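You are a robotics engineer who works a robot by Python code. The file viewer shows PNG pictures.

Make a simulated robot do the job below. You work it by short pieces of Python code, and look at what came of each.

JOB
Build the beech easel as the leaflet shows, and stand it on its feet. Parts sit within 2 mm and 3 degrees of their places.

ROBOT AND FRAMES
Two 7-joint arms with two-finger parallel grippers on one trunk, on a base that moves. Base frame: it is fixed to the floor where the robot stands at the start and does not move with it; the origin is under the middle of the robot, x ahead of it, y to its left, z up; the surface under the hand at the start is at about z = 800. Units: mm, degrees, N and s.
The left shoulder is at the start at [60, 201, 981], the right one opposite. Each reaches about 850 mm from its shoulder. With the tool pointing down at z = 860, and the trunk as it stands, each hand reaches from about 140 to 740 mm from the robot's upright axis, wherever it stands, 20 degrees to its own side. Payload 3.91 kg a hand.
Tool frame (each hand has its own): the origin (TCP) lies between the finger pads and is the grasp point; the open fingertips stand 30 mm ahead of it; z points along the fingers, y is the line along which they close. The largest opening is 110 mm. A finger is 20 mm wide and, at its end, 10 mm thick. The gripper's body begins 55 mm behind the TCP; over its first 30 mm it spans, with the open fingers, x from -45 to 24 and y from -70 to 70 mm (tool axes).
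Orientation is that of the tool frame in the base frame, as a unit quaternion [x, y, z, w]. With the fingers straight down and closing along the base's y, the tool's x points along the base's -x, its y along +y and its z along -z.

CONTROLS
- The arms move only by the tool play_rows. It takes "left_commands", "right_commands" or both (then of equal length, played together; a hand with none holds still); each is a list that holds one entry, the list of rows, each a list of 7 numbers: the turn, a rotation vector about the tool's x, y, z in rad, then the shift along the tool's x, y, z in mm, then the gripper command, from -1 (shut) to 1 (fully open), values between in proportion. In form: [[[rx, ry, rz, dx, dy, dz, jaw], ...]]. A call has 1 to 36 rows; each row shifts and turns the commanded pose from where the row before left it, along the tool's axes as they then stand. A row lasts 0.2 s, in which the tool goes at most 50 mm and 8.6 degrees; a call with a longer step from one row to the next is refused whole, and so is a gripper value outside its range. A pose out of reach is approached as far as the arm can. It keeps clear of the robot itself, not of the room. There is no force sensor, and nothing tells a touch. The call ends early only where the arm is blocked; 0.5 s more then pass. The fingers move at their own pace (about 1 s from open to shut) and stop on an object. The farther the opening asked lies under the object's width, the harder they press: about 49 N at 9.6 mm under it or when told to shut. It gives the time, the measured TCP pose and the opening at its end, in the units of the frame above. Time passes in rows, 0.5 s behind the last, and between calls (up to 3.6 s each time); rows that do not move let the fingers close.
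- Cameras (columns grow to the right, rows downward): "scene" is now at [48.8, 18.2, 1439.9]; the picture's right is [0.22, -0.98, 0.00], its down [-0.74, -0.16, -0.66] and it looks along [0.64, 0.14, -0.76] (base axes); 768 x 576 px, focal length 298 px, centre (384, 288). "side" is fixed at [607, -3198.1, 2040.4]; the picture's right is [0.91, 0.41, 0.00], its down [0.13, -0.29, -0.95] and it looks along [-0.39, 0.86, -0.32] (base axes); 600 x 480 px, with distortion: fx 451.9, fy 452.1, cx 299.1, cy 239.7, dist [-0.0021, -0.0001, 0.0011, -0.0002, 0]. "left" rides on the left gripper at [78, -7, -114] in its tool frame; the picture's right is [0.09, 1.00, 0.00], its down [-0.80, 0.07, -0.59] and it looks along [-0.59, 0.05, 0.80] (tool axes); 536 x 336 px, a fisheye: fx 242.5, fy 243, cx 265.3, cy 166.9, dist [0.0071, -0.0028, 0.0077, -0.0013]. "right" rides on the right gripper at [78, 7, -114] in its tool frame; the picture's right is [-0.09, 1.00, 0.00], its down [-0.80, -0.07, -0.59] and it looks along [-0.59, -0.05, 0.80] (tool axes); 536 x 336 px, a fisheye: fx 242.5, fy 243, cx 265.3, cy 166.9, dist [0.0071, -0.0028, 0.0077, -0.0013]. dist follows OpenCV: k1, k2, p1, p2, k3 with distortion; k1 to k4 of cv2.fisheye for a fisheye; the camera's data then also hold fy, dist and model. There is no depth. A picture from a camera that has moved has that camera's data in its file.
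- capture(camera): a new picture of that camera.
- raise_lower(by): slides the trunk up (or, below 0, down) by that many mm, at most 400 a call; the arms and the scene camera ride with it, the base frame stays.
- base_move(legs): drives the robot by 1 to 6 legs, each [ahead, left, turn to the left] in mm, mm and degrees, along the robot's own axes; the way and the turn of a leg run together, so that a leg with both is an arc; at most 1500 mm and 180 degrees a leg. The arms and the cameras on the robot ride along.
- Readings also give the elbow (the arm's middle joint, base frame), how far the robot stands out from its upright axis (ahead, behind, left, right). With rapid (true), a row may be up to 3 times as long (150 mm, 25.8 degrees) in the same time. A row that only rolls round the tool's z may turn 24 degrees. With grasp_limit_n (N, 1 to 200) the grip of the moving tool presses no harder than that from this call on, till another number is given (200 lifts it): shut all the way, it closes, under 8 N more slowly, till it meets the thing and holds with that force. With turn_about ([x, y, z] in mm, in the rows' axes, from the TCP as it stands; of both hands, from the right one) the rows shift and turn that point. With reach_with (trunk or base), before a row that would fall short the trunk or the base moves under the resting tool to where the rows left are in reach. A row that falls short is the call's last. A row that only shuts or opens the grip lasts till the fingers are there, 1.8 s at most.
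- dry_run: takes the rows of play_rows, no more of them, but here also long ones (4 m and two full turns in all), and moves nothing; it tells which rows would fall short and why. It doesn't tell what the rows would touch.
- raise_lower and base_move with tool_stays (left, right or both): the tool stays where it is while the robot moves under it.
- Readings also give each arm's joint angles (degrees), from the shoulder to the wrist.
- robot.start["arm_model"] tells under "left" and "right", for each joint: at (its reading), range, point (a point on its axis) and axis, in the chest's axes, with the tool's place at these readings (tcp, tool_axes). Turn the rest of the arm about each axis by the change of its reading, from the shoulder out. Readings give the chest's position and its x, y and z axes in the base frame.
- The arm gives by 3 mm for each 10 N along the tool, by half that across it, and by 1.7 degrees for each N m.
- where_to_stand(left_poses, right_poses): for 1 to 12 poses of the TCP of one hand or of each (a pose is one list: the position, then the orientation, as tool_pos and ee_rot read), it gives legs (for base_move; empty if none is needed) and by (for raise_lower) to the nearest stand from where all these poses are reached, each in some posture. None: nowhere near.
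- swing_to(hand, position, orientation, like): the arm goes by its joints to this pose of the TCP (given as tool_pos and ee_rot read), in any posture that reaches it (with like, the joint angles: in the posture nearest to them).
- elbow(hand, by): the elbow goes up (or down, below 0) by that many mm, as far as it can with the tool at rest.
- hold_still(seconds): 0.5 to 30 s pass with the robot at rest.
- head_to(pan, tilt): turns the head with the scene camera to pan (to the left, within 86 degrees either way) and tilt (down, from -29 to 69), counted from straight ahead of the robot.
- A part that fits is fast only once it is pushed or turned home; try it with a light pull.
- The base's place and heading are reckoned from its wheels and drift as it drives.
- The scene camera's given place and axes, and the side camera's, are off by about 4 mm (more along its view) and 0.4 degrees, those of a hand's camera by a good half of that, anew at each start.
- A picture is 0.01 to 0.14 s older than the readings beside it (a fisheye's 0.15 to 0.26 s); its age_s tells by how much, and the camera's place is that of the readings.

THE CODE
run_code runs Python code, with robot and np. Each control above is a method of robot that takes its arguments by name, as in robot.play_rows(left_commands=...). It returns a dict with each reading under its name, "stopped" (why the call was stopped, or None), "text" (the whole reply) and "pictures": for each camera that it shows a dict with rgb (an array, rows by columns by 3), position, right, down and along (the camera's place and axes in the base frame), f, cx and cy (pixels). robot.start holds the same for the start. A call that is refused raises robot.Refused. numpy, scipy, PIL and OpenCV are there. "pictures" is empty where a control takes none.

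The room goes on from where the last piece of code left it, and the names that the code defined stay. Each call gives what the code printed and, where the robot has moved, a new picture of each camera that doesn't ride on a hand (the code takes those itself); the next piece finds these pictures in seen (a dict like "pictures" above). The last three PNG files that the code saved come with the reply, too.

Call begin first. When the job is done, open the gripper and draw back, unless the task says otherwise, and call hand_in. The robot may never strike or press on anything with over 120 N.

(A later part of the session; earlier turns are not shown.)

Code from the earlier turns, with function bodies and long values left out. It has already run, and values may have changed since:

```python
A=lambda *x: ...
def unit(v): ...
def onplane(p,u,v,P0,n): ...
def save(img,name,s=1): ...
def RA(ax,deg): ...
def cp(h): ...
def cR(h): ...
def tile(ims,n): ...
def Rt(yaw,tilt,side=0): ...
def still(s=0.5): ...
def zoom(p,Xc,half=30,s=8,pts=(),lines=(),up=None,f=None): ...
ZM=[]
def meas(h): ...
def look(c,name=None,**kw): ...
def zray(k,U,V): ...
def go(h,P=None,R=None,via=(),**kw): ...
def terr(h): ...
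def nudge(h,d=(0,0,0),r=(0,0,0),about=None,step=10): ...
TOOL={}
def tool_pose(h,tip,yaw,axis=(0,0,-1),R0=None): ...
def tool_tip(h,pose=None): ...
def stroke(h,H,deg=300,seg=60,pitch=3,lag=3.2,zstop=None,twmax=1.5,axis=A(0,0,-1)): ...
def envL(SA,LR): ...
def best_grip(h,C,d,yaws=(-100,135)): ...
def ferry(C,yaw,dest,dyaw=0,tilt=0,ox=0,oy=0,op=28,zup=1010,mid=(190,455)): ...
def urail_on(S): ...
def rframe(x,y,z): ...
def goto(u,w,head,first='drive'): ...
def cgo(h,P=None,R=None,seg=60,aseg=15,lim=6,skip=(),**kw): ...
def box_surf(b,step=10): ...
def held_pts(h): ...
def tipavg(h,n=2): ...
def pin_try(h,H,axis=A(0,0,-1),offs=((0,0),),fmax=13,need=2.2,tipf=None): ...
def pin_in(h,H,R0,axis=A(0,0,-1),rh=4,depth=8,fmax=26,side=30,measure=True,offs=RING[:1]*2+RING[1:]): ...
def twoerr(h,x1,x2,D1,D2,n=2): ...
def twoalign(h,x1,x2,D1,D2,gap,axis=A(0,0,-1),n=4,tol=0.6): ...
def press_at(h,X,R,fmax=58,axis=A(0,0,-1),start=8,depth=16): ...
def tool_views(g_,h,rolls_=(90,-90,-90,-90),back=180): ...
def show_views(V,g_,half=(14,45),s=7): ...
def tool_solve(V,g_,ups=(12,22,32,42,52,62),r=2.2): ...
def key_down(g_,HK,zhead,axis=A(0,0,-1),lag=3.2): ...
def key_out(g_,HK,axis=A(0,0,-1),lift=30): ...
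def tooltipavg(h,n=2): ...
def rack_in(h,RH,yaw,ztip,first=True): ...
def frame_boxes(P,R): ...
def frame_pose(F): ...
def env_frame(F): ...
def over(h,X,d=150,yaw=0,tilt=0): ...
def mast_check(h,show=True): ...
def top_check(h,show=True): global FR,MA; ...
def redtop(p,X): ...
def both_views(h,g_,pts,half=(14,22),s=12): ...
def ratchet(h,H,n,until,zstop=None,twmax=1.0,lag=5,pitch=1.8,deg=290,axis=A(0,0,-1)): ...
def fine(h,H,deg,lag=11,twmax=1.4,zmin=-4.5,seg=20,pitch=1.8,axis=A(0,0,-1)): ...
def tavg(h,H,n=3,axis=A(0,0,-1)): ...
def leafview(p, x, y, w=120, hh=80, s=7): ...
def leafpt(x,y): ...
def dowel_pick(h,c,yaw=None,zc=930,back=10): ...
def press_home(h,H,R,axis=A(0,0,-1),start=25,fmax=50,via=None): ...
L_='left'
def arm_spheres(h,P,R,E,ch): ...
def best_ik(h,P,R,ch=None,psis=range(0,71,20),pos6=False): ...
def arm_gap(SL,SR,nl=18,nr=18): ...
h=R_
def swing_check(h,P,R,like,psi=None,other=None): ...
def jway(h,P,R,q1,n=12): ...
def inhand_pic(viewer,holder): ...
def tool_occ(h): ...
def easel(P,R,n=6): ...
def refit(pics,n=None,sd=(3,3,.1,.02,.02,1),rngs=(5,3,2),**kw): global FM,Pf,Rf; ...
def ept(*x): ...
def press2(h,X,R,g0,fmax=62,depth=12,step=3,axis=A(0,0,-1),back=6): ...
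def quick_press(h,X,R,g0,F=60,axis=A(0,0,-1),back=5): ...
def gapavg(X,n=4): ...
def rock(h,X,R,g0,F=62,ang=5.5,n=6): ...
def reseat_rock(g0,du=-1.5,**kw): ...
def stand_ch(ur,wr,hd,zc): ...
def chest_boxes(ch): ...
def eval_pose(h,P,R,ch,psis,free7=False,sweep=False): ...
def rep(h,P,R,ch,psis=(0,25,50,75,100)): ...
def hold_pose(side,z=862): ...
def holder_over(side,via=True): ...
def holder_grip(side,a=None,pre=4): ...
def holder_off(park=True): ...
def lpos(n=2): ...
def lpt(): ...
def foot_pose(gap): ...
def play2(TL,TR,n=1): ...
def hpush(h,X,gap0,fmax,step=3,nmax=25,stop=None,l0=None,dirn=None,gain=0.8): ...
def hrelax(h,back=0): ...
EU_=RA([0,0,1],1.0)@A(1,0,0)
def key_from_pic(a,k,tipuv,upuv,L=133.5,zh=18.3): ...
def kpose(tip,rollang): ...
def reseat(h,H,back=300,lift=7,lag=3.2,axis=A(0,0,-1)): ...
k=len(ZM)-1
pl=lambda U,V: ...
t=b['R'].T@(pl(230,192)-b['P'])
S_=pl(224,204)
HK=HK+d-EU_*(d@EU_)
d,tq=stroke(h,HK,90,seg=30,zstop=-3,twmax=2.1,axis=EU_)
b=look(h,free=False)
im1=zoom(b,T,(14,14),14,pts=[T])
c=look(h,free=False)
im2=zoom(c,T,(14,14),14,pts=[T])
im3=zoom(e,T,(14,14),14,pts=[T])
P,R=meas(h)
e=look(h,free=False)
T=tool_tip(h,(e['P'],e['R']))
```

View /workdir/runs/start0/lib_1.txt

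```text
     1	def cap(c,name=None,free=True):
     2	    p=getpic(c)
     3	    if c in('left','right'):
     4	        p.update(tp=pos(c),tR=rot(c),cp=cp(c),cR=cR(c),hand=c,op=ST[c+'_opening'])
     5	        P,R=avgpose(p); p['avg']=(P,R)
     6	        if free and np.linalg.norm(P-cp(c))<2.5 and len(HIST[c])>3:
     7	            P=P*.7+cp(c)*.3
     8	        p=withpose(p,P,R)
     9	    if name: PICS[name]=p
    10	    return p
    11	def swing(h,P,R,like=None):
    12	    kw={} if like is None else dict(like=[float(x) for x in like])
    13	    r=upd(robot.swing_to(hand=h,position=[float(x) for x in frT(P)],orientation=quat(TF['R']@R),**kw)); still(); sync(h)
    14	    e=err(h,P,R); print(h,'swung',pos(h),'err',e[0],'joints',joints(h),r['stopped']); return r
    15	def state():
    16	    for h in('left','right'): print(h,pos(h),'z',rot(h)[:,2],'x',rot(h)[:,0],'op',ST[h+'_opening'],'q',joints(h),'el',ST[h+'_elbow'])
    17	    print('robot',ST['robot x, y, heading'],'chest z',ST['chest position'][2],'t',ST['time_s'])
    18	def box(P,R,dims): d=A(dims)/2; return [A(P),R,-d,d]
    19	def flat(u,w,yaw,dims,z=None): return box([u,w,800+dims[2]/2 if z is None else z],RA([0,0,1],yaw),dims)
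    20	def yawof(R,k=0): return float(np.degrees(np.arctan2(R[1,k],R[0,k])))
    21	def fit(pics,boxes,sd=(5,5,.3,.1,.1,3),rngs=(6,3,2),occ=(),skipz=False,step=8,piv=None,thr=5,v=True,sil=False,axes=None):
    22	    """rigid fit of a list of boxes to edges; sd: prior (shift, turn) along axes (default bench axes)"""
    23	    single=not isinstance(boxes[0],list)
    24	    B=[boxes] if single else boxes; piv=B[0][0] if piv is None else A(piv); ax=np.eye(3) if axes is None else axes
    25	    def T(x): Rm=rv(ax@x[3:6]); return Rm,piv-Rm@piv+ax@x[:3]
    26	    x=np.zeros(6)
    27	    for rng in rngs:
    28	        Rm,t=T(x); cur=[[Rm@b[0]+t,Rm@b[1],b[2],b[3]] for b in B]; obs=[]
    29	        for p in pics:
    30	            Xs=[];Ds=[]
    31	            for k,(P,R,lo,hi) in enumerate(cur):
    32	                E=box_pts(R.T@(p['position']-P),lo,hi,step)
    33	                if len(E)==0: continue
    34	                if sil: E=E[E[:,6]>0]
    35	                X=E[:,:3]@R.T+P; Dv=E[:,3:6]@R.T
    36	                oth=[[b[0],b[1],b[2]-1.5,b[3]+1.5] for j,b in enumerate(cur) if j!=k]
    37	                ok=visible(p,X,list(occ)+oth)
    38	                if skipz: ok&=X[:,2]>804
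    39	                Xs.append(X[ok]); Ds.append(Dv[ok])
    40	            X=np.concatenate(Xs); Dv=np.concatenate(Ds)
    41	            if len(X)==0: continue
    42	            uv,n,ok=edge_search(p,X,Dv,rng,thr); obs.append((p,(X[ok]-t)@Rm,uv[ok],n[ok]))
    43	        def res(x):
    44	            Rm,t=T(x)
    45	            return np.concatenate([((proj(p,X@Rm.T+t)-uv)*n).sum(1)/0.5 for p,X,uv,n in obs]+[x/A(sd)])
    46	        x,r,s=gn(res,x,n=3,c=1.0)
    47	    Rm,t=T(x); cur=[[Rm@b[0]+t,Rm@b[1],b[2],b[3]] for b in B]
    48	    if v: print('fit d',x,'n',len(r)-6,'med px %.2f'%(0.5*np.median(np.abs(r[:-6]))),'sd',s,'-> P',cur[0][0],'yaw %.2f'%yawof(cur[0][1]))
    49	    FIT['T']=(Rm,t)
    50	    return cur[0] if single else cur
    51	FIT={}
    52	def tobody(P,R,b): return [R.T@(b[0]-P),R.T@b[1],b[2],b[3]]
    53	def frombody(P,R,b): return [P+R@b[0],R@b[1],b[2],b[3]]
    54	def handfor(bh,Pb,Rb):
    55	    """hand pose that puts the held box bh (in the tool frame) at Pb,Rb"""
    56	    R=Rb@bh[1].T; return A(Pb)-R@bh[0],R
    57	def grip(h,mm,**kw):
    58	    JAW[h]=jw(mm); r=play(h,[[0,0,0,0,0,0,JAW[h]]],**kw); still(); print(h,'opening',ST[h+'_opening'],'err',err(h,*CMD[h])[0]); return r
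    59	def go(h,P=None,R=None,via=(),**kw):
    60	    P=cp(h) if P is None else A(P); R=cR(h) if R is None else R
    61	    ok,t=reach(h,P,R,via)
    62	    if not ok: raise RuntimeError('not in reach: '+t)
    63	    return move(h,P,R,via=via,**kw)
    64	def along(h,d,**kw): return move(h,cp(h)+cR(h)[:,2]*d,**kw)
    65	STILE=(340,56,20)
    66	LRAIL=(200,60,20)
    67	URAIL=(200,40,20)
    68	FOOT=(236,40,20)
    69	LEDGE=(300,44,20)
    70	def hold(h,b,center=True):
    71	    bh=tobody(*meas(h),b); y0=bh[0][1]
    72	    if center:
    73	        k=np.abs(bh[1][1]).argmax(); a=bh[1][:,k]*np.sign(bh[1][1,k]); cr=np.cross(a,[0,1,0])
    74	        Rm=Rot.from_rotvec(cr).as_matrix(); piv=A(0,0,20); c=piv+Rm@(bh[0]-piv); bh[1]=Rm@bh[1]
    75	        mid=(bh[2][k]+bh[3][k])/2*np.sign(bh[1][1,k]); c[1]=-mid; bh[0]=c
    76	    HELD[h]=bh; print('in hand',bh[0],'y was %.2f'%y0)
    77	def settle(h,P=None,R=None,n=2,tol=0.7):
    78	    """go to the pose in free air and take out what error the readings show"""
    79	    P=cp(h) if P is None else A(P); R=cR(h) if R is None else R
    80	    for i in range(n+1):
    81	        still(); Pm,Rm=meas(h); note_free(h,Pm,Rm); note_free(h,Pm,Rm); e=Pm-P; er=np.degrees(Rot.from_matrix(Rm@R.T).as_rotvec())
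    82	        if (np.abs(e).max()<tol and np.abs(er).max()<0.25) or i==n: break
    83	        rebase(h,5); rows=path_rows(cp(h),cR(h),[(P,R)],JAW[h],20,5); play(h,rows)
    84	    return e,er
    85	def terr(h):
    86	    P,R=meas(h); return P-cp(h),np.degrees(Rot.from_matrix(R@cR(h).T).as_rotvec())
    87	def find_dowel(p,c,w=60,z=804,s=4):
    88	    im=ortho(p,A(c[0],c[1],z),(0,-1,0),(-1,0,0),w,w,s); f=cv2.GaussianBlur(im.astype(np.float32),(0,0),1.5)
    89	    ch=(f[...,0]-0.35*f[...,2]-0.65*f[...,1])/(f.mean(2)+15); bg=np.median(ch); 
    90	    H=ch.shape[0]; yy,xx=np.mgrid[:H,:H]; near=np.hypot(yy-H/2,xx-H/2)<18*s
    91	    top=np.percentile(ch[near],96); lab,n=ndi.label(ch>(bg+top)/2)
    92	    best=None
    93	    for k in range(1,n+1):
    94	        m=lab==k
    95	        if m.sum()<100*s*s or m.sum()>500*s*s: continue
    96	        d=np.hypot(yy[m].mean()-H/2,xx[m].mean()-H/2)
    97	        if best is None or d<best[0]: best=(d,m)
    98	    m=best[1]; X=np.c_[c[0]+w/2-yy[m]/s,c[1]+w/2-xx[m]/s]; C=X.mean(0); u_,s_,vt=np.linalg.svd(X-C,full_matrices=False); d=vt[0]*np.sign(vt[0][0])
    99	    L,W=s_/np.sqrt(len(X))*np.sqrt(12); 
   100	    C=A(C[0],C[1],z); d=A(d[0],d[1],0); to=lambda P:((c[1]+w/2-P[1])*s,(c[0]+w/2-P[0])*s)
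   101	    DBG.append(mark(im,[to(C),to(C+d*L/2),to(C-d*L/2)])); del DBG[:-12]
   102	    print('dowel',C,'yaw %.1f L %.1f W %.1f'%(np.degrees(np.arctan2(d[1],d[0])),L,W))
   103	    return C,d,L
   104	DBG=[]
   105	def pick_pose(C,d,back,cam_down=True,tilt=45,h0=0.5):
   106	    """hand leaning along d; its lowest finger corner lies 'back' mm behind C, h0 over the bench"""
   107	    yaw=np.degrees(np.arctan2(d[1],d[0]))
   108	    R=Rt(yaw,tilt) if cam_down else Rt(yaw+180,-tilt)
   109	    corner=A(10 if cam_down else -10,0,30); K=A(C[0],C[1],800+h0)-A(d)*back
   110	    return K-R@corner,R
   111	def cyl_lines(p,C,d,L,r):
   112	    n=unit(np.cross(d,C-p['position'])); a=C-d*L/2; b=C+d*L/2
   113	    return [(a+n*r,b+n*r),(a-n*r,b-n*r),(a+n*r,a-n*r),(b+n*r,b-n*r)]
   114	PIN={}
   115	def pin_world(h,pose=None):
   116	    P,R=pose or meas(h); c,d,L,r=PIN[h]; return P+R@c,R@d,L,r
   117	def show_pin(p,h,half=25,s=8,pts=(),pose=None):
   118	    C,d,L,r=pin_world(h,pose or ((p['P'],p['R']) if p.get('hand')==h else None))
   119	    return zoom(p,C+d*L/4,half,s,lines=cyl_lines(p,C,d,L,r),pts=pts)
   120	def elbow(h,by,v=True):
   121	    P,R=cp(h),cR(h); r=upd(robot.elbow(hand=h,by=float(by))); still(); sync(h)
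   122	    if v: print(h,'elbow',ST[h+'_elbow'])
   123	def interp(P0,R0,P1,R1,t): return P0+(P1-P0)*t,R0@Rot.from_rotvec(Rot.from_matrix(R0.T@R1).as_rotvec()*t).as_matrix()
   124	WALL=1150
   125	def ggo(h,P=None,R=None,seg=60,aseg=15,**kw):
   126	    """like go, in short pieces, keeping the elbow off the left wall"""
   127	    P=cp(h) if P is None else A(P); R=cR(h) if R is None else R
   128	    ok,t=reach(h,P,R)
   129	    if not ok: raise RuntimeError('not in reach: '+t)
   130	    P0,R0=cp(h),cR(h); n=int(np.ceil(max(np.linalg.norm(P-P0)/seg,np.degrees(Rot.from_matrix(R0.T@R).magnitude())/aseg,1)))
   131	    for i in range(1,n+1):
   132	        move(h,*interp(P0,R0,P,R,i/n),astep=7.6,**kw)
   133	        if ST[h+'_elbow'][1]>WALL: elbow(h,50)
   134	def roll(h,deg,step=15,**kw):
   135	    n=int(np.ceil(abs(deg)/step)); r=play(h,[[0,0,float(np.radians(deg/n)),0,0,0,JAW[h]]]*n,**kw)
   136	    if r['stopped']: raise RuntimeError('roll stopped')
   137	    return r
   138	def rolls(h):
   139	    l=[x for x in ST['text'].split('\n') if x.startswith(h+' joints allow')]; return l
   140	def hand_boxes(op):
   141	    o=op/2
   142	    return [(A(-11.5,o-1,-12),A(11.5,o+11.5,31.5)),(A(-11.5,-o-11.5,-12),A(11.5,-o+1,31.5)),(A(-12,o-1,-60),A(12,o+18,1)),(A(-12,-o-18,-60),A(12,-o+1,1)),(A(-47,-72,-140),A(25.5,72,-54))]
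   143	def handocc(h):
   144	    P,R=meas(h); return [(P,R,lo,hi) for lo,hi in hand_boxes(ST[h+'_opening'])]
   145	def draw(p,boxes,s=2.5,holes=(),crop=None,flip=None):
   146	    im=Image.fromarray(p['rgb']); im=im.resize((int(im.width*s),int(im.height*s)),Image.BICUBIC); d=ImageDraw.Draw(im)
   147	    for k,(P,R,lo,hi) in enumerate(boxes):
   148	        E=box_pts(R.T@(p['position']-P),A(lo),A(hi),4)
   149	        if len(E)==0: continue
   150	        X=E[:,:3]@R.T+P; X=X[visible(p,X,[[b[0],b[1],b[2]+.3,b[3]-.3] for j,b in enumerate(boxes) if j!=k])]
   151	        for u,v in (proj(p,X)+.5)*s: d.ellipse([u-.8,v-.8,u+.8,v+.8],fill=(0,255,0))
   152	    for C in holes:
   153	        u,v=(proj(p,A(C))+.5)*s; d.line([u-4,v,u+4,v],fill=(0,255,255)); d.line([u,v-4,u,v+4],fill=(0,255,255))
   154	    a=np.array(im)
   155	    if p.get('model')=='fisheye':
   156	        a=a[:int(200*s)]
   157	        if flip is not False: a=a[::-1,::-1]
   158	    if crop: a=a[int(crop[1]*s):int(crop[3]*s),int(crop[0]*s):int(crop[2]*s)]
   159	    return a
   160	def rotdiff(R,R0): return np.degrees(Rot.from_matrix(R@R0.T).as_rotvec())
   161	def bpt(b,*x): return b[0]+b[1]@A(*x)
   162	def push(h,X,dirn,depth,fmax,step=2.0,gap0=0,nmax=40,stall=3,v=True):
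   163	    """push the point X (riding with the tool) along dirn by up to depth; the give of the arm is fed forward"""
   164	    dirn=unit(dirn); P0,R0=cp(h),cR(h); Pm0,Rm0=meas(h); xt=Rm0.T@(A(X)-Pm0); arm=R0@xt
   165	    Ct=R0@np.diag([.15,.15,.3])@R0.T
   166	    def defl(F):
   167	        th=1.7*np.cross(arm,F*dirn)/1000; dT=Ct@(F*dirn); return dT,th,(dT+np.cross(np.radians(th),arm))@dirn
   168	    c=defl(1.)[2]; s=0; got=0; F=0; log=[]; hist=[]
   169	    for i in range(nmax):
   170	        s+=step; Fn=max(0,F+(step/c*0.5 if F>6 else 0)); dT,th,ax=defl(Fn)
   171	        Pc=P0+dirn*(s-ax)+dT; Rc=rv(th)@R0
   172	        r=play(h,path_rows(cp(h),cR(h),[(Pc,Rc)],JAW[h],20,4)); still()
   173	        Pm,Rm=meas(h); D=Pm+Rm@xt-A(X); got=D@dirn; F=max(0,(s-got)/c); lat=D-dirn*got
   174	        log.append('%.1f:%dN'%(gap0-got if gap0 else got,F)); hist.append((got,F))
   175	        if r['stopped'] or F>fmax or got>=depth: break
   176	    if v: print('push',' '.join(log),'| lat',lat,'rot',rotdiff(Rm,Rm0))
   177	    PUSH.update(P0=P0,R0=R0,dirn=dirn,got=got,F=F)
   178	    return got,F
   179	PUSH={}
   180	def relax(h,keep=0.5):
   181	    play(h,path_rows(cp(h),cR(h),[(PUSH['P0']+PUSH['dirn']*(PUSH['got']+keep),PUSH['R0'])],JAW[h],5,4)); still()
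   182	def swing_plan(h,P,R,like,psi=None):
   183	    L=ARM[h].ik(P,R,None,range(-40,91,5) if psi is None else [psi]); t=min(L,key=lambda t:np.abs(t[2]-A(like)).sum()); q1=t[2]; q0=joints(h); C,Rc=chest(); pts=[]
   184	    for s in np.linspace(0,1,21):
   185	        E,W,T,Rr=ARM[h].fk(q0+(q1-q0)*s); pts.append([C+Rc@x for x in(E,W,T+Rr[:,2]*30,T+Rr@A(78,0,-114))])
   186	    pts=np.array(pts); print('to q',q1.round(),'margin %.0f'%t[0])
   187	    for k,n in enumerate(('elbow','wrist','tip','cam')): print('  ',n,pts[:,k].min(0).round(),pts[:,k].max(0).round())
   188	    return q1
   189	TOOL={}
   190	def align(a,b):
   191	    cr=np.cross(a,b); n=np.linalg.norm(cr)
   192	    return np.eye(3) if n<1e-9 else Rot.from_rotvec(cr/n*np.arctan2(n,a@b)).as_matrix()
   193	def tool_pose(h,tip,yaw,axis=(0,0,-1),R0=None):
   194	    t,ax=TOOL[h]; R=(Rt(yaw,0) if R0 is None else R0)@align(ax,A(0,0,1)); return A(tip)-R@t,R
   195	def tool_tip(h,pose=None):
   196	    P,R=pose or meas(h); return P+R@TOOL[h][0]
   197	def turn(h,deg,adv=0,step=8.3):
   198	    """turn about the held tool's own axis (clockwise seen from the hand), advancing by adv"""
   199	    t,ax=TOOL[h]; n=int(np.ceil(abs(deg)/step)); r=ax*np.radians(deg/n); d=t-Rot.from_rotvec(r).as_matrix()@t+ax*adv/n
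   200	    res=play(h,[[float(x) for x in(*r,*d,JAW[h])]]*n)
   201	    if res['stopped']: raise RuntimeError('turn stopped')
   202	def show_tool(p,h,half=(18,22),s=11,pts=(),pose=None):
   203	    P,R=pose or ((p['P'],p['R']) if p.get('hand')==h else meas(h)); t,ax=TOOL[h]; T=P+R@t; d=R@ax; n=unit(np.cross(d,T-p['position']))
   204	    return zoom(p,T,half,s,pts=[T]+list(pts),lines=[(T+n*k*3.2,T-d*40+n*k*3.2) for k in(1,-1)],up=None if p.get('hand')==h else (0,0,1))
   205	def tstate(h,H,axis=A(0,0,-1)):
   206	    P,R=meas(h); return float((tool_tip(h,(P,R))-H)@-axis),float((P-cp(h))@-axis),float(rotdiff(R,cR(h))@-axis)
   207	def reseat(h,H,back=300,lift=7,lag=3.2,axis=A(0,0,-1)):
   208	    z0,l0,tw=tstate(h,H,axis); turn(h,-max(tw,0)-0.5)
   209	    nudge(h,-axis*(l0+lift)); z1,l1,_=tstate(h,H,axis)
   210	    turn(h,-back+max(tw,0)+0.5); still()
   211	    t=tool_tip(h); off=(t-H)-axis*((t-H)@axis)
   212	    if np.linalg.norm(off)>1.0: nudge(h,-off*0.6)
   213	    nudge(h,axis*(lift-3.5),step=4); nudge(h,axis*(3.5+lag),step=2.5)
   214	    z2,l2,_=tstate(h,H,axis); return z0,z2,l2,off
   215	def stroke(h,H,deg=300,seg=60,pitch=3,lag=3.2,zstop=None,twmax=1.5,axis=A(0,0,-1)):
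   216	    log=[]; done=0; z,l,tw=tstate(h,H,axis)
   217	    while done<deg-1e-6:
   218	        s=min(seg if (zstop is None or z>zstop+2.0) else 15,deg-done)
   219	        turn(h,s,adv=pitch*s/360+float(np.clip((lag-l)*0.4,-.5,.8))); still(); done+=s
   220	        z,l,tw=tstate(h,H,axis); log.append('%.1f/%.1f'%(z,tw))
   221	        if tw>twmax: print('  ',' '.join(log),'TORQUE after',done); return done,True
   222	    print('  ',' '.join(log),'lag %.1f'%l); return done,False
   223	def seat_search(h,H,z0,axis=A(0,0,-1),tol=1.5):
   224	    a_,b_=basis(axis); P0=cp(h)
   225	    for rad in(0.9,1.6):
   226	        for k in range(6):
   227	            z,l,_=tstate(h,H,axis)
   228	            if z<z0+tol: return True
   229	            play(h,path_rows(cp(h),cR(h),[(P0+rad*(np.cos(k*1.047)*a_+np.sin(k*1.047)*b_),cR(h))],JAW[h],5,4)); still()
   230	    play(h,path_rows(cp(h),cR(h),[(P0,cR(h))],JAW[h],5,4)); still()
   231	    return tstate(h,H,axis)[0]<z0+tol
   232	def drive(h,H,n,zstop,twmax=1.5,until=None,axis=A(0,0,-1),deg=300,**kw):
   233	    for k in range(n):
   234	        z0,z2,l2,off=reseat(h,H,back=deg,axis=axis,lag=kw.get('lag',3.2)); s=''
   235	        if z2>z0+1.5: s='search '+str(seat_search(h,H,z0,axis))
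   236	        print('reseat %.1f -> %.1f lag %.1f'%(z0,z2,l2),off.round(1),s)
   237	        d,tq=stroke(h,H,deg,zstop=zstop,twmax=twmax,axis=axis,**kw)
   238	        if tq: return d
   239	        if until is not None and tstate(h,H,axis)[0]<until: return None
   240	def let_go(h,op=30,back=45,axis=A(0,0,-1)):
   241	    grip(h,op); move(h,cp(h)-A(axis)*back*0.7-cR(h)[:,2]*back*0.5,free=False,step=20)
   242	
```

View /workdir/runs/start0/lib_2.txt

```text
     1	def press_home(h,H,R,axis=A(0,0,-1),start=25,fmax=62,via=None):
     2	    axis=A(axis); grip(h,0); P=H-axis*(30+start)
     3	    go(h,P-axis*20,R); go(h,P,R,step=10); settle(h,n=1); t=fingertip(h); g=-(t-H)@axis
     4	    got,F=push(h,t,axis,30,fmax,step=2.5,gap0=g); move(h,P-axis*25,R,free=False,step=15); return g-got
     5	def boxdist(X,b):
     6	    Y=(X-b[0])@b[1]; return np.linalg.norm(np.maximum(np.maximum(b[2]-Y,Y-b[3]),0),axis=-1)
     7	_lr=np.stack([[0,1,0],[0.5,0,0.866],[0.866,0,-0.5]],1)
     8	ENV={'leaflet':[A(229,719,800),_lr,A(-214,0,0),A(214,302,5)],'wedge':[A(0,0,0),np.eye(3),A(300,590,800),A(430,850,900)],
     9	 'backwall':[A(0,0,0),np.eye(3),A(556,-2000,0),A(900,3000,3000)],'leftwall':[A(0,0,0),np.eye(3),A(-2000,1258,0),A(900,3000,3000)],
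    10	 'rack':[A(45,366,800),RA([0,0,1],-4.7),A(0,-35,0),A(280,35,70)],'key':[A(77,364,870),np.eye(3),A(-14,-40,0),A(14,40,66)],
    11	 'tools':[A(45,366,800),RA([0,0,1],-4.7),A(84,-16,70),A(252,16,190)],'lamp':[A(-238,-190,0),np.eye(3),A(-18,-18,0),A(18,18,1800)],
    12	 'handle':[A(0,0,0),np.eye(3),A(-240,1195,970),A(-70,1260,1030)]}
    13	def spheres(h,P,R,E,S):
    14	    W=P+R@A(0,0,-205); out=[]
    15	    for t in np.linspace(0,1,7): out.append((*(S+(E-S)*t),66))
    16	    for t in np.linspace(0,1,9): out.append((*(E+(W-E)*t),62-12*min(1,t*3)))
    17	    for z in(-170,-135): out.append((*(P+R@A(0,0,z)),46))
    18	    for y in(-52,-26,0,26,52):
    19	        for x in(-27,6):
    20	            for z in(-72,-100): out.append((*(P+R@A(x,y,z)),19))
    21	    out.append((*(P+R@A(80,0,-122)),27))
    22	    o=ST[h+'_opening']/2
    23	    for y in(-1,1):
    24	        for z in(-40,-15,10,24): out.append((*(P+R@A(0,y*(o+7),z)),11 if z<0 else 8))
    25	    return np.array(out)
    26	def shoulder(h): C,Rc=chest(); return C+Rc@ARM[h].S
    27	def swivel(h):
    28	    S=shoulder(h); W=pos(h)+rot(h)@A(0,0,-205); v=unit(W-S); e=A(ST[h+'_elbow'])-S; e=unit(e-v*(v@e)); up=unit(A(0,0,1)-v*v[2])
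    29	    return np.degrees(np.arctan2(np.cross(up,e)@v,up@e))*(-1 if h=='left' else 1)
    30	def clear(h,P=None,R=None,psi=None,skip=()):
    31	    if P is None: P,R,E=pos(h),rot(h),A(ST[h+'_elbow'])
    32	    else:
    33	        L=ARM[h].ik(P,R,None,[swivel(h) if psi is None else psi])
    34	        if not L: return [(np.nan,'no ik')]
    35	        E=L[0][3]
    36	    Sp=spheres(h,A(P),R,E,shoulder(h)); out=[]
    37	    for n,b in ENV.items():
    38	        if n in skip: continue
    39	        d=boxdist(Sp[:,:3],b)-Sp[:,3]; out.append((round(float(d.min())),n,int(d.argmin())))
    40	    return sorted(out)[:3]
    41	def grab_down(h,C,yaw,op=28,tilt=0,side=0,pre=45,lift=45,**kw):
    42	    R=Rt(yaw,tilt,side); low=max(abs(R[2,0])*10,0); K=A(C[0],C[1],800.6+low); P=K-R[:,2]*30
    43	    grip(h,op); cgo(h,P+A(0,0,pre),R,**kw); cgo(h,P+A(0,0,10),R,step=15,**kw); settle(h,n=1)
    44	    go(h,P+A(0,0,.3),R,step=6,free=False); still(); e=meas(h)[0]-P
    45	    grip(h,0); o=ST[h+'_opening']; rel(h,(0,0,lift),step=15,free=False); print('down err',e,'opening',o,ST[h+'_opening'])
    46	    GR[h]=(tilt,low)
    47	GR={}
    48	def put_down(h,u,w,yaw,op=26,pre=45,lift=50,**kw):
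    49	    tilt,low=GR[h]; R=Rt(yaw,tilt); P=A(u,w,800.6+low)-R[:,2]*30
    50	    cgo(h,P+A(0,0,pre),R,**kw); cgo(h,P+A(0,0,8),R,step=15,**kw); settle(h,n=1); go(h,P+A(0,0,0.3),R,step=5,free=False); still()
    51	    grip(h,max(ST[h+'_opening']+5,11)); grip(h,op); rel(h,(0,0,lift),step=15,free=False)
    52	def cgo(h,P=None,R=None,seg=60,aseg=15,lim=6,skip=(),**kw):
    53	    """go in short pieces; stops where the model of the room says the next piece comes too near"""
    54	    P=cp(h) if P is None else A(P); R=cR(h) if R is None else R
    55	    ok,t=reach(h,P,R)
    56	    if not ok: raise RuntimeError('not in reach: '+t)
    57	    P0,R0=cp(h),cR(h); dist=np.linalg.norm(P-P0); ang=np.degrees(Rot.from_matrix(R0.T@R).magnitude())
    58	    m=int(np.ceil(max(dist/10,ang/4,1))); ws=(999,)
    59	    for i in range(1,m+1):
    60	        Pi,Ri=interp(P0,R0,P,R,i/m); W=Pi+Ri@A(0,0,-205); Sp=spheres(h,Pi,Ri,W,W)[15:]
    61	        for n,b in ENV.items():
    62	            if n in skip: continue
    63	            d=boxdist(Sp[:,:3],b)-Sp[:,3]; ws=min(ws,(round(float(d.min())),n,int(d.argmin())+15,Pi.round().tolist()))
    64	        if h in HELD and HELD[h] is not None and 'load' not in skip:
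    65	            X=held_pts(h)@Ri.T+Pi
    66	            for n,b in ENV.items():
    67	                if n in skip: continue
    68	                ws=min(ws,(round(float(boxdist(X,b).min())),n,-1,Pi.round().tolist()))
    69	    if ws[0]<lim: raise RuntimeError('would come too near: %s'%(ws,))
    70	    n=int(np.ceil(max(dist/seg,ang/aseg,1))); worst=ws
    71	    for i in range(1,n+1):
    72	        T=interp(P0,R0,P,R,i/n); c=clear(h,*T,skip=skip)[0]
    73	        if c[0]<lim: raise RuntimeError('would come too near: %s at %s'%(c,T[0]))
    74	        move(h,*T,astep=7.6,**kw)
    75	    if worst[0]<20: print('nearest',worst)
    76	def box_surf(b,step=10):
    77	    out=[]
    78	    for k in range(3):
    79	        i,j=(k+1)%3,(k+2)%3; t=np.linspace(b[2][k],b[3][k],int((b[3][k]-b[2][k])/step)+2)
    80	        for si in(2,3):
    81	            for sj in(2,3):
    82	                X=np.zeros((len(t),3)); X[:,k]=t; X[:,i]=b[si][i]; X[:,j]=b[sj][j]; out.append(X)
    83	    return np.concatenate(out)@b[1].T+b[0]
    84	def held_pts(h): return np.concatenate([box_surf(b) for b in (LOAD[h] or [HELD[h]])])
    85	def goto(u,w,head,first='drive'):
    86	    X,Y,H=ST['robot x, y, heading']; dh=(head-H+180)%360-180
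    87	    if first=='drive':
    88	        d=RA([0,0,1],-H)@A(u-X,w-Y,0); legs=[[d[0],d[1],0],[0,0,dh]]
    89	    else:
    90	        d=RA([0,0,1],-head)@A(u-X,w-Y,0); legs=[[0,0,dh],[d[0],d[1],0]]
    91	    legs=[l for l in legs if np.abs(l).max()>0.3]
    92	    return base(legs)
    93	def rframe(x,y,z):
    94	    X,Y,H=ST['robot x, y, heading']; return A(X,Y,0)+RA([0,0,1],H)@A(x,y,z)
    95	def urail_on(S):
    96	    x=S[1][:,2]; z=S[1][:,1]; return stile_pt(S,140,0,-110),np.stack([x,np.cross(z,x),z],1)
    97	def tipavg(h,n=2):
    98	    return np.mean([(still(),tipnow(h))[1] for i in range(n)],0)
    99	def pin_try(h,H,axis=A(0,0,-1),offs=((0,0),),fmax=13,need=2.2,tipf=None):
   100	    """centre the tip 2 mm above the hole (plus offsets) and press lightly until it goes in"""
   101	    a_,b_=basis(axis); tipf=tipf or tipavg
   102	    for o in offs:
   103	        T=H+o[0]*a_+o[1]*b_
   104	        for i in range(4):
   105	            t=tipf(h)-T; lat=t-axis*(t@axis); g=-t@axis
   106	            if np.linalg.norm(lat)<0.55 and g>1.2: break
   107	            nudge(h,-lat*0.65+axis*min(0,g-2.2))
   108	        got,F=push(h,T+t,axis,g+need+0.8,fmax,step=1.5,gap0=g)
   109	        if got>=g+need: relax(h,0); return True
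   110	        relax(h,-2.5)
   111	    return False
   112	def pin_in(h,H,R0,axis=A(0,0,-1),rh=4,depth=8,fmax=26,side=30,measure=True,offs=RING[:1]*2+RING[1:]):
   113	    """held pin into the hole at H (axis points into the hole); returns the hole as measured"""
   114	    H=A(H); axis=A(axis); lean=R0[:,2]-axis*(R0[:,2]@axis); lean=unit(lean) if np.linalg.norm(lean)>.2 else -R0[:,0]
   115	    ims=[]
   116	    if measure:
   117	        P,R=pin_pose(h,H-axis*16-lean*side,R0,axis); go(h,P,R); settle(h,n=1); a=look(h)
   118	        C,rr,q=find_hole(a,H,rh,n=axis,search=4); print('hole',C,'d',C-H,'r %.1f q %.2f'%(rr,q))
   119	        ims.append(show_pin(a,h,25,8,pts=[C]))
   120	        if q>0.35: H=H+(C-H)*0.7
   121	        P,R=pin_pose(h,H-axis*10,R0,axis); go(h,P,R,step=15); settle(h,n=1); go(h,P+axis*6.5,R,step=4)
   122	    if not pin_try(h,H,axis,offs):
   123	        a=look(h,free=False); ims.append(show_pin(a,h,25,8,pts=[H])); save(tile(ims,3),'pin.png'); raise RuntimeError('pin did not enter')
   124	    g=-(tipnow(h)-H)@axis
   125	    push(h,tipnow(h),axis,depth+g,fmax,step=2,gap0=g); relax(h,0.3)
   126	    a=look(h,free=False); ims.append(show_pin(a,h,25,8,pts=[H])); save(tile(ims,3),'pin.png')
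   127	    return H
   128	def dowel_pick(h,c,yaw=None,zc=930,back=10):
   129	    R=Rt(0 if yaw is None else yaw,45); P,_=pick_pose(A(c[0],c[1],804),RA([0,0,1],0 if yaw is None else yaw)@A(1,0,0),back)
   130	    grip(h,40); cgo(h,P+A(-10,0,zc-P[2]+70),R,seg=80); cgo(h,P+A(0,0,70),R,seg=80); settle(h,n=1); a=look(h)
   131	    C,d,L=find_dowel(a,c,w=56); 
   132	    if abs(L-30)>3: raise RuntimeError('dowel not seen well')
   133	    if yaw is not None: d=RA([0,0,1],yaw)@A(1,0,0)
   134	    P,R=pick_pose(C,d,back); print('clear',clear(h,P,R)[:2])
   135	    a2=pick_pin(h,C,d,30,4,back,pre=40); return a,a2
   136	def tool_views(g_,h,rolls_=(90,-90,-90,-90),back=180):
   137	    V=[]
   138	    for r_ in rolls_:
   139	        roll(g_,r_,step=23); still(); still(); p=cap(h); ps=[meas(g_),(still(),meas(g_))[1]]
   140	        V.append((p,(np.mean([x[0] for x in ps],0),Rot.from_matrix([x[1] for x in ps]).mean().as_matrix())))
   141	    if back: roll(g_,back,step=23)
   142	    return V
   143	def show_views(V,g_,half=(14,45),s=7):
   144	    t,ax=TOOL[g_]; ims=[]
   145	    for p,(P,R) in V:
   146	        T=P+R@t; d=R@ax; n=unit(np.cross(d,T-p['position']))
   147	        ims.append(zoom(p,T-d*35,half,s,pts=[T],lines=[(T+n*k*4,T-d*80+n*k*4) for k in(1,-1)],up=-d))
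   148	    return tile(ims,4)
   149	def tool_solve(V,g_,ups=(12,22,32,42,52,62),r=2.2):
   150	    t,ax=TOOL[g_]; M=[];y=[]
   151	    for p,(P,R) in V:
   152	        T=P+R@t; d=R@ax; n=unit(np.cross(d,T-p['position'])); nt=R.T@n; s=np.arange(-8,8.01,.1); row=[]
   153	        for up in ups:
   154	            X=T-d*up+n*s[:,None,None]+d*np.linspace(-4,4,9)[None,:,None]; pr=samp(p,X).mean(1)
   155	            bg=np.interp(s,[s[5],s[-6]],[pr[:10].mean(),pr[-10:].mean()]); dv=np.abs(pr-bg); w=np.clip(dv/dv.max(),0.25,0.5)-.25
   156	            c=(w*s).sum()/w.sum(); row.append(c); M.append([nt[0],nt[1],-up*nt[0],-up*nt[1],1,up]); y.append(c)
   157	        print(np.round(row,1))
   158	    x=np.linalg.lstsq(A(M),A(y),rcond=None)[0]; print('resid',np.std(A(y)-A(M)@x),x)
   159	    TOOL[g_]=[t+A(x[0],x[1],0),unit(ax+A(x[2],x[3],0))]; print(TOOL[g_])
   160	def twoerr(h,x1,x2,D1,D2,n=2):
   161	    es=[]
   162	    for i in range(n):
   163	        still(); b=held(h); es.append([bpt(b,*x1)-D1,bpt(b,*x2)-D2])
   164	    return np.mean(es,0)
   165	def twoalign(h,x1,x2,D1,D2,gap,axis=A(0,0,-1),n=4,tol=0.6):
   166	    for i in range(n):
   167	        e=twoerr(h,x1,x2,D1,D2)+axis*gap; print('  e',e[0],e[1])
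   168	        lat=e-np.outer(e@axis,axis)
   169	        if np.abs(lat).max()<tol and np.abs(e@axis).max()<1.2: break
   170	        L=D2-D1; r=-np.degrees(np.cross(L,e[1]-e[0])/(L@L))
   171	        nudge(h,-e.mean(0)*.7,r*.8,about=(D1+D2)/2-axis*gap,step=4)
   172	def press_at(h,X,R,fmax=58,axis=A(0,0,-1),start=8,depth=16):
   173	    P=A(X)-axis*(30+start); go(h,P-axis*18,R); go(h,P,R,step=10); settle(h,n=1); t=fingertip(h); g=-(t-X)@axis
   174	    got,F=push(h,t,axis,depth,fmax,step=3,gap0=g); move(h,P-axis*25,R,free=False,step=15); return g-got
   175	def key_down(g_,HK,zhead,axis=A(0,0,-1),lag=3.2):
   176	    for i in range(3):
   177	        t=np.mean([(still(),tool_tip(g_))[1] for i in range(2)],0)-HK; lat=t-axis*(t@axis); gap=-t@axis-zhead
   178	        if np.linalg.norm(lat)<.6 and gap<4: break
   179	        nudge(g_,-lat*.7+axis*(gap-2.5),step=4)
   180	    print('lat',lat,'gap %.1f'%gap); nudge(g_,axis*(2.5+lag),step=2); print(tstate(g_,HK,axis))
   181	def key_out(g_,HK,axis=A(0,0,-1),lift=30):
   182	    z0,l0,tw=tstate(g_,HK,axis); turn(g_,-max(tw,0)-0.3); nudge(g_,-axis*(l0+8),step=4); nudge(g_,-axis*lift); print('free',tstate(g_,HK,axis))
   183	def tooltipavg(h,n=2): return np.mean([(still(),tool_tip(h))[1] for i in range(n)],0)
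   184	def rack_in(h,RH,yaw,ztip,first=True):
   185	    if first: P,R=tool_pose(h,RH+A(0,0,4),yaw); go(h,P,R,step=10); settle(h,n=1)
   186	    if not pin_try(h,RH,offs=RING[:1]*2+[(.7*a,.7*b) for a,b in RING[1:]],fmax=12,need=7,tipf=tooltipavg): raise RuntimeError('not in the hole')
   187	    nudge(h,(0,0,-(tool_tip(h)[2]-ztip-6)),step=10); print('lag',terr(h)[0])
   188	    t=tool_tip(h); push(h,t,(0,0,-1),14,4,step=1.5,gap0=t[2]-800); relax(h,0)
   189	def frame_boxes(P,R):
   190	    """frame axes: x to the top, y from the right stile to the left one, z to the front; origin in the middle"""
   191	    Y=np.stack([R[:,1],-R[:,0],R[:,2]],1); S=np.stack([R[:,0],R[:,2],-R[:,1]],1)
   192	    return [box(P+R@A(0,110,0),S,STILE),box(P+R@A(-60,0,0),Y,LRAIL),box(P+R@A(140,0,0),Y,URAIL),box(P+R@A(0,-110,0),S,STILE)]
   193	def frame_pose(F):
   194	    S=F[0][1]; R=np.stack([S[:,0],-S[:,2],S[:,1]],1); return F[0][0]-R@A(0,110,0),R
   195	def env_frame(F):
   196	    for n in('stileA','lrail','urail','stileB','mast','ledge','clamp','footA','footB'): ENV.pop(n,None)
   197	    for n,b in zip(('stileA','lrail','urail','stileB','mast','ledge','clamp','footA','footB'),F): ENV[n]=b
   198	def ratchet(h,H,n,until,zstop=None,twmax=1.0,lag=5,pitch=1.8,deg=290,axis=A(0,0,-1)):
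   199	    for k in range(n):
   200	        t=tooltipavg(h)-H; lat=t-axis*(t@axis)
   201	        if np.linalg.norm(lat)>0.9: nudge(h,-lat*.6)
   202	        d,tq=stroke(h,H,deg,seg=58,pitch=pitch,lag=lag,zstop=zstop,twmax=twmax,axis=axis)
   203	        if tq: return d
   204	        z=tstate(h,H,axis)[0]; turn(h,-d)
   205	        if until is not None and z<until: return None
   206	def both_views(h,g_,pts,half=(14,22),s=12):
   207	    a=look(g_); b=look(h,free=False); save(tile([show_tool(a,h,half,s,pts=pts),show_tool(b,h,half,s,pts=pts)],2),'a.png'); return a,b
   208	def fine(h,H,deg,lag=11,twmax=1.4,zmin=-4.5,seg=20,pitch=1.8,axis=A(0,0,-1)):
   209	    log=[]; done=0; z,l,tw=tstate(h,H,axis)
   210	    while l<lag-1.5: nudge(h,axis*2,step=2); z,l,tw=tstate(h,H,axis)
   211	    while done<deg-1e-6:
   212	        s=min(seg,deg-done); turn(h,s,adv=pitch*s/360+float(np.clip((lag-l)*0.3,-.4,.4))); done+=s
   213	        z,l,tw=np.mean([(still(),tstate(h,H,axis))[1] for i in range(2)],0); log.append('%.1f/%.1f'%(z,tw))
   214	        if tw>twmax or z<zmin: print('  ',' '.join(log),'STOP after',done); return done,True
   215	    print('  ',' '.join(log),'lag %.1f'%l); return done,False
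   216	
```

View /workdir/runs/start0/lib_3.txt

```text
     1	def zoom(p,Xc,half=30,s=8,pts=(),lines=(),up=None,f=None):
     2	    """virtual pinhole view towards Xc; +-half mm at that distance"""
     3	    o=A(p['position']); d=unit(A(Xc)-o); 
     4	    upv=A(p['down']) if (up is None and p.get('model')=='fisheye') else (-A(p['down']) if up is None else A(up))
     5	    ey=-unit(upv-(upv@d)*d); ex=np.cross(ey,d)
     6	    hw,hh=(half,half) if np.isscalar(half) else half
     7	    im=Image.fromarray(ortho(p,Xc,ex,ey,2*hw,2*hh,s)); dr=ImageDraw.Draw(im); L=np.linalg.norm(A(Xc)-o)
     8	    def to(X):
     9	        v=A(X)-o; v=v*L/(v@d); return (v@ex*s+im.width/2,v@ey*s+im.height/2)
    10	    for X in pts:
    11	        u,v=to(X); dr.line([u-4,v,u+4,v],fill=(0,255,255)); dr.line([u,v-4,u,v+4],fill=(0,255,255))
    12	    for a,b in lines:
    13	        n=max(2,int(np.linalg.norm(A(b)-A(a))*s/7))
    14	        for t in np.linspace(0,1,n):
    15	            u,v=to(A(a)*(1-t)+A(b)*t); dr.ellipse([u-.7,v-.7,u+.7,v+.7],fill=(0,255,0))
    16	    ZM.append((p,A(Xc),ex,ey,s,im.width,im.height)); del ZM[:-40]
    17	    return np.array(im)
    18	def relocate(du,dw,dyaw=0,about=(0,0,0)):
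    19	    """things now appear shifted by du,dw (and turned by dyaw about 'about'): take that out"""
    20	    Rm=RA([0,0,1],dyaw); ab=A(about); t=ab-Rm@ab+A(du,dw,0)
    21	    TF['O']=TF['O']+TF['R']@t; TF['R']=TF['R']@Rm
    22	    f=lambda P:Rm.T@(P-t)
    23	    for h in CMD:
    24	        CMD[h]=[f(CMD[h][0]),Rm.T@CMD[h][1]]; HIST[h]=[(f(a),Rm.T@b,f(c),Rm.T@d) for a,b,c,d in HIST[h]]
    25	    upd({})
    26	def held(h,cmd=False): return frombody(*(CMD[h] if cmd else meas(h)),HELD[h])
    27	def viewpose(h,X,yaw,elev,dist,off=18,up=False):
    28	    """camera looks at X from dist, elev degrees downward, towards yaw; X seen 'off' degrees from the tool's z"""
    29	    dv=RA([0,0,1],yaw)@A(np.cos(np.radians(elev)),0,-np.sin(np.radians(elev)))
    30	    R=Rt(yaw+180,-(90-elev+off)) if up else Rt(yaw,90-elev-off)
    31	    return A(X)-dv*dist-R@CAL[h][0],R
    32	def pin_pose(h,tip,R0,axis=(0,0,-1)):
    33	    """hand pose near R0 with the held pin along axis and its tip at tip"""
    34	    c,d,L,r=PIN[h]; a=R0@d; cr=np.cross(a,A(axis)); R=Rot.from_rotvec(unit(cr)*np.arcsin(np.linalg.norm(cr))).as_matrix()@R0 if np.linalg.norm(cr)>1e-9 else R0
    35	    return A(tip)-R@(c+d*L/2),R
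    36	def tipnow(h):
    37	    C,d,L,r=pin_world(h); return C+d*L/2
    38	def force(h,e=None):
    39	    e=terr(h)[0] if e is None else e; R=cR(h); t=R.T@e; return R@(t*A(1/.15,1/.15,1/.3))
    40	def upright(H,h,r=4): return (H+A(0,0,h/2),A(0,0,1),h,r)
    41	def fingertip(h):
    42	    P,R=meas(h); return P+R[:,2]*30
    43	def press(h,n,step,fmax,base_z,dirn=(0,0,-1),e0=0):
    44	    dirn=A(dirn); out=[]
    45	    for i in range(n):
    46	        play(h,path_rows(cp(h),cR(h),[(cp(h)+dirn*step,cR(h))],JAW[h],20,5)); still(); P,R=meas(h); e=P-cp(h); f=-force(h,e)@dirn
    47	        out.append((round(float(-(P+R[:,2]*30)@dirn-base_z),1),round(float(f))))
    48	        if f>fmax: break
    49	    print('tip over face, force:',out); return out
    50	def pick_flat(h,b,off=0,yaw=None,z=832.5,op=None,lift=50):
    51	    """straight-down grip across the box's y (its x is the length)"""
    52	    ya=yawof(b[1]); 
    53	    if yaw is None: yaw=yawof(cR(h))+180
    54	    ya=ya+180*round((yaw-ya)/180); R=Rt(ya,0); P=b[0]+b[1][:,0]*off; P[2]=z
    55	    if op: grip(h,op)
    56	    go(h,P+A(0,0,35),R); settle(h); go(h,P,R,step=12); settle(h,P,R,n=1,tol=1.2); grip(h,0); hold(h,b)
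    57	    rel(h,(0,0,lift),step=15)
    58	def place_flat(h,Pb,Rb,op=None,lift=70,press=1.2,above=30):
    59	    P,R=handfor(HELD[h],Pb,Rb)
    60	    go(h,P+A(0,0,above),R); settle(h,n=1); go(h,P+A(0,0,-press),R,step=8,free=False); still(); b=held(h); print('placed',b[0],terr(h)[0])
    61	    grip(h,op or min(110,ST[h+'_opening']+22)); rel(h,(0,0,lift),free=False); b[0][2]=Pb[2]; return b
    62	def nudge(h,d=(0,0,0),r=(0,0,0),about=None,step=10):
    63	    P,R=cp(h),cR(h); Rm=rv(A(r)); ab=P if about is None else A(about)
    64	    res=play(h,path_rows(P,R,[(ab+Rm@(P-ab)+A(d),Rm@R)],JAW[h],step,4))
    65	    if res['stopped']: raise RuntimeError('stopped')
    66	    still()
    67	def q_for(h,P,R,psi,dz=0,branch=1):
    68	    C,Rc=chest(); L=[t for t in ARM[h].ik(P,R,(C+A(0,0,dz),Rc),[psi]) if abs(t[2][2])<110 and t[2][5]*branch>0]
    69	    return (np.round(L[0][2]).astype(int),np.round(L[0][3]).astype(int)) if L else None
    70	def pick_pin(h,C,d,L,r,back,slope=0,op=28,cam_down=True,tilt=45,pre=60,h0=0.5):
    71	    P,R=pick_pose(C,d,back,cam_down,tilt,h0); grip(h,op)
    72	    go(h,P+A(0,0,pre),R); go(h,P+A(0,0,12),R,step=20); settle(h)
    73	    go(h,P+A(0,0,-0.8),R,step=6,free=False); still(); print('down',meas(h)[0]-P)
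    74	    grip(h,2*r+4); grip(h,0); Pm,Rm=meas(h)
    75	    Pm=(Pm+P+A(0,0,-h0))/2
    76	    c=Rm.T@(C-Pm); c[1]=0; dd=Rm.T@(A(d)-A(0,0,np.radians(slope))); dd[1]=0; PIN[h]=[c,unit(dd),L,r]; print(PIN[h])
    77	    rel(h,(0,0,25),step=10,free=False); a=look(h); print('opening',ST[h+'_opening']); return a
    78	def fitdims(pics,b,sd=(3,3,3,1,1,2),sdd=(3,3,3),rngs=(5,3,2),sil=True,thr=5):
    79	    x=np.zeros(9)
    80	    def mk(x): return [b[0]+x[:3],rv(x[3:6])@b[1],b[2]-x[6:]/2,b[3]+x[6:]/2]
    81	    for rng in rngs:
    82	        B=mk(x); obs=[]
    83	        for p in pics:
    84	            E=box_pts(B[1].T@(p['position']-B[0]),B[2],B[3],4)
    85	            if sil: E=E[E[:,6]>0]
    86	            X=E[:,:3]@B[1].T+B[0]; ok=visible(p,X); uv,n,o2=edge_search(p,X,E[:,3:6]@B[1].T,rng,thr); ok&=o2
    87	            obs.append((p,(E[ok,:3]-B[2])/(B[3]-B[2]),uv[ok],n[ok]))
    88	        def res(x):
    89	            B=mk(x); return np.concatenate([((proj(p,(B[2]+U*(B[3]-B[2]))@B[1].T+B[0])-uv)*n).sum(1)/.5 for p,U,uv,n in obs]+[x/np.r_[sd,sdd]])
    90	        x,r,s=gn(res,x,n=3,c=1)
    91	    B=mk(x); print('fitdims',x,'dims',B[3]-B[2],'P',B[0],'yaw %.1f'%yawof(B[1]),'med %.2f'%(.5*np.median(np.abs(r)))); return B
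    92	def localize(pics,rngs=(14,8,4,2),apply=True):
    93	    b=fit(pics,LF,sd=(20,20,.05,.02,.02,2),rngs=rngs,step=6,thr=8); d=b[0]-LF[0]; dy=rotdiff(b[1],LF[1])[2]
    94	    if apply: relocate(d[0],d[1],dy,about=LF[0]*A(1,1,0))
    95	    return b
    96	def hand_clear(h,P,R,names=('leaflet','tools','rack','key','backwall','wedge')):
    97	    W=P+R@A(0,0,-205); Sp=spheres(h,P,R,W+A(-200,0,200),W+A(-400,0,200))[15:]
    98	    return min(float((boxdist(Sp[:,:3],ENV[n])-Sp[:,3]).min()) for n in names)
    99	def best_grip(h,C,d,yaws=(-100,135)):
   100	    ya=np.degrees(np.arctan2(d[1],d[0])); out=[]
   101	    for y0 in(ya-180,ya,ya+180):
   102	        for dy in(-15,0,15):
   103	            yaw=y0+dy
   104	            if not yaws[0]<yaw<yaws[1]: continue
   105	            for tl in(-10,0,10):
   106	                R=Rt(yaw,tl); Ry=Rt(yaw,0)
   107	                for ox in(-10,0,10):
   108	                    for oy in(-18,0,18):
   109	                        P=A(C[0],C[1],801)+Ry@A(ox,oy,0)-R[:,2]*30
   110	                        c=hand_clear(h,P,R)
   111	                        if c<10: continue
   112	                        for sl in((0,0),(-.5,0),(.3,0)):
   113	                            cc=min([c]+[hand_clear(h,P+A(sl[0]*z,sl[1]*z,z),R) for z in(50,100,150,200,250)])
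   114	                            out.append((round(min(cc,22)-abs(dy)*.15-abs(tl)*.1-abs(ox)*.15-abs(oy)*.15-abs(sl[0]),1),round(cc),round(yaw),dy,tl,ox,oy,sl))
   115	    return sorted(out,reverse=True)[:3]
   116	def ferry(C,yaw,dest,dyaw=0,tilt=0,ox=0,oy=0,op=28,zup=1010,mid=(190,455)):
   117	    Cg=A(C)+Rt(yaw,0)@A(ox,oy,0)
   118	    R=Rt(yaw,tilt); top=A(Cg[0],Cg[1],800)-R[:,2]*30; top[2]=zup
   119	    cgo(h,top,Rt(yaw,tilt),seg=70,aseg=25)
   120	    grab_down(h,Cg,yaw,op,tilt)
   121	    if ST[h+'_opening']<1.5: raise RuntimeError('nothing in the hand')
   122	    cgo(h,top,seg=70); cgo(h,A(mid[0],mid[1],zup),Rt(dyaw,0),seg=70,aseg=25)
   123	    D=A(dest[0],dest[1],0)+Rt(dyaw,0)@A(ox,0,0)
   124	    cgo(h,A(D[0]-15,D[1],zup-50),Rt(dyaw,tilt),seg=80)
   125	    put_down(h,D[0],D[1],dyaw); cgo(h,A(D[0]-15,D[1],zup-50),seg=80); a=look(h)
   126	    cgo(h,A(mid[0],mid[1],zup),Rt(0,0),seg=80)
   127	    return a
   128	def over(h,X,d=150,yaw=0,tilt=0):
   129	    R=Rt(yaw,tilt); return A(X)+A(0,0,d)-R@CAL[h][0],R
   130	def redtop(p,X):
   131	    im=zoom(p,X,20,6); f=im.astype(float); m=(f[...,1]>0.72*f[...,0])&(f[...,2]>0.72*f[...,0])&(f.mean(2)>90); red=(f[...,0]>1.8*f[...,1]); hull=ndi.binary_fill_holes(red); m=hull&~red
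   132	    lab,n=ndi.label(m); k=np.argmax(np.bincount(lab.ravel())[1:])+1; yy,xx=np.nonzero(lab==k); return zray(-1,xx.mean(),yy.mean()),mark(im,[(xx.mean(),yy.mean())])
   133	def envL(SA,LR): ENV['stileA']=SA; ENV['lrail']=LR
   134	
```

```python
import os
import re
s=''
for n in range(34,42):
    s+='\n#### h%d\n'%n+open('/workdir/runs/start0/h%d.py'%n).read()
open('/workdir/runs/start0/lib_4.txt','w').write(s[:15000]); open('/workdir/runs/start0/lib_5.txt','w').write(s[15000:]); print(len(s))
s=''
for n in range(27,34):
    s+='\n#### h%d\n'%n+open('/workdir/runs/start0/h%d.py'%n).read()
open('/workdir/runs/start0/lib_6.txt','w').write(s[:15000]); open('/workdir/runs/start0/lib_7.txt','w').write(s[15000:]); print(len(s))
```

```text
7293
4864
at 6513 s; pictures: none, as the robot has not moved
```

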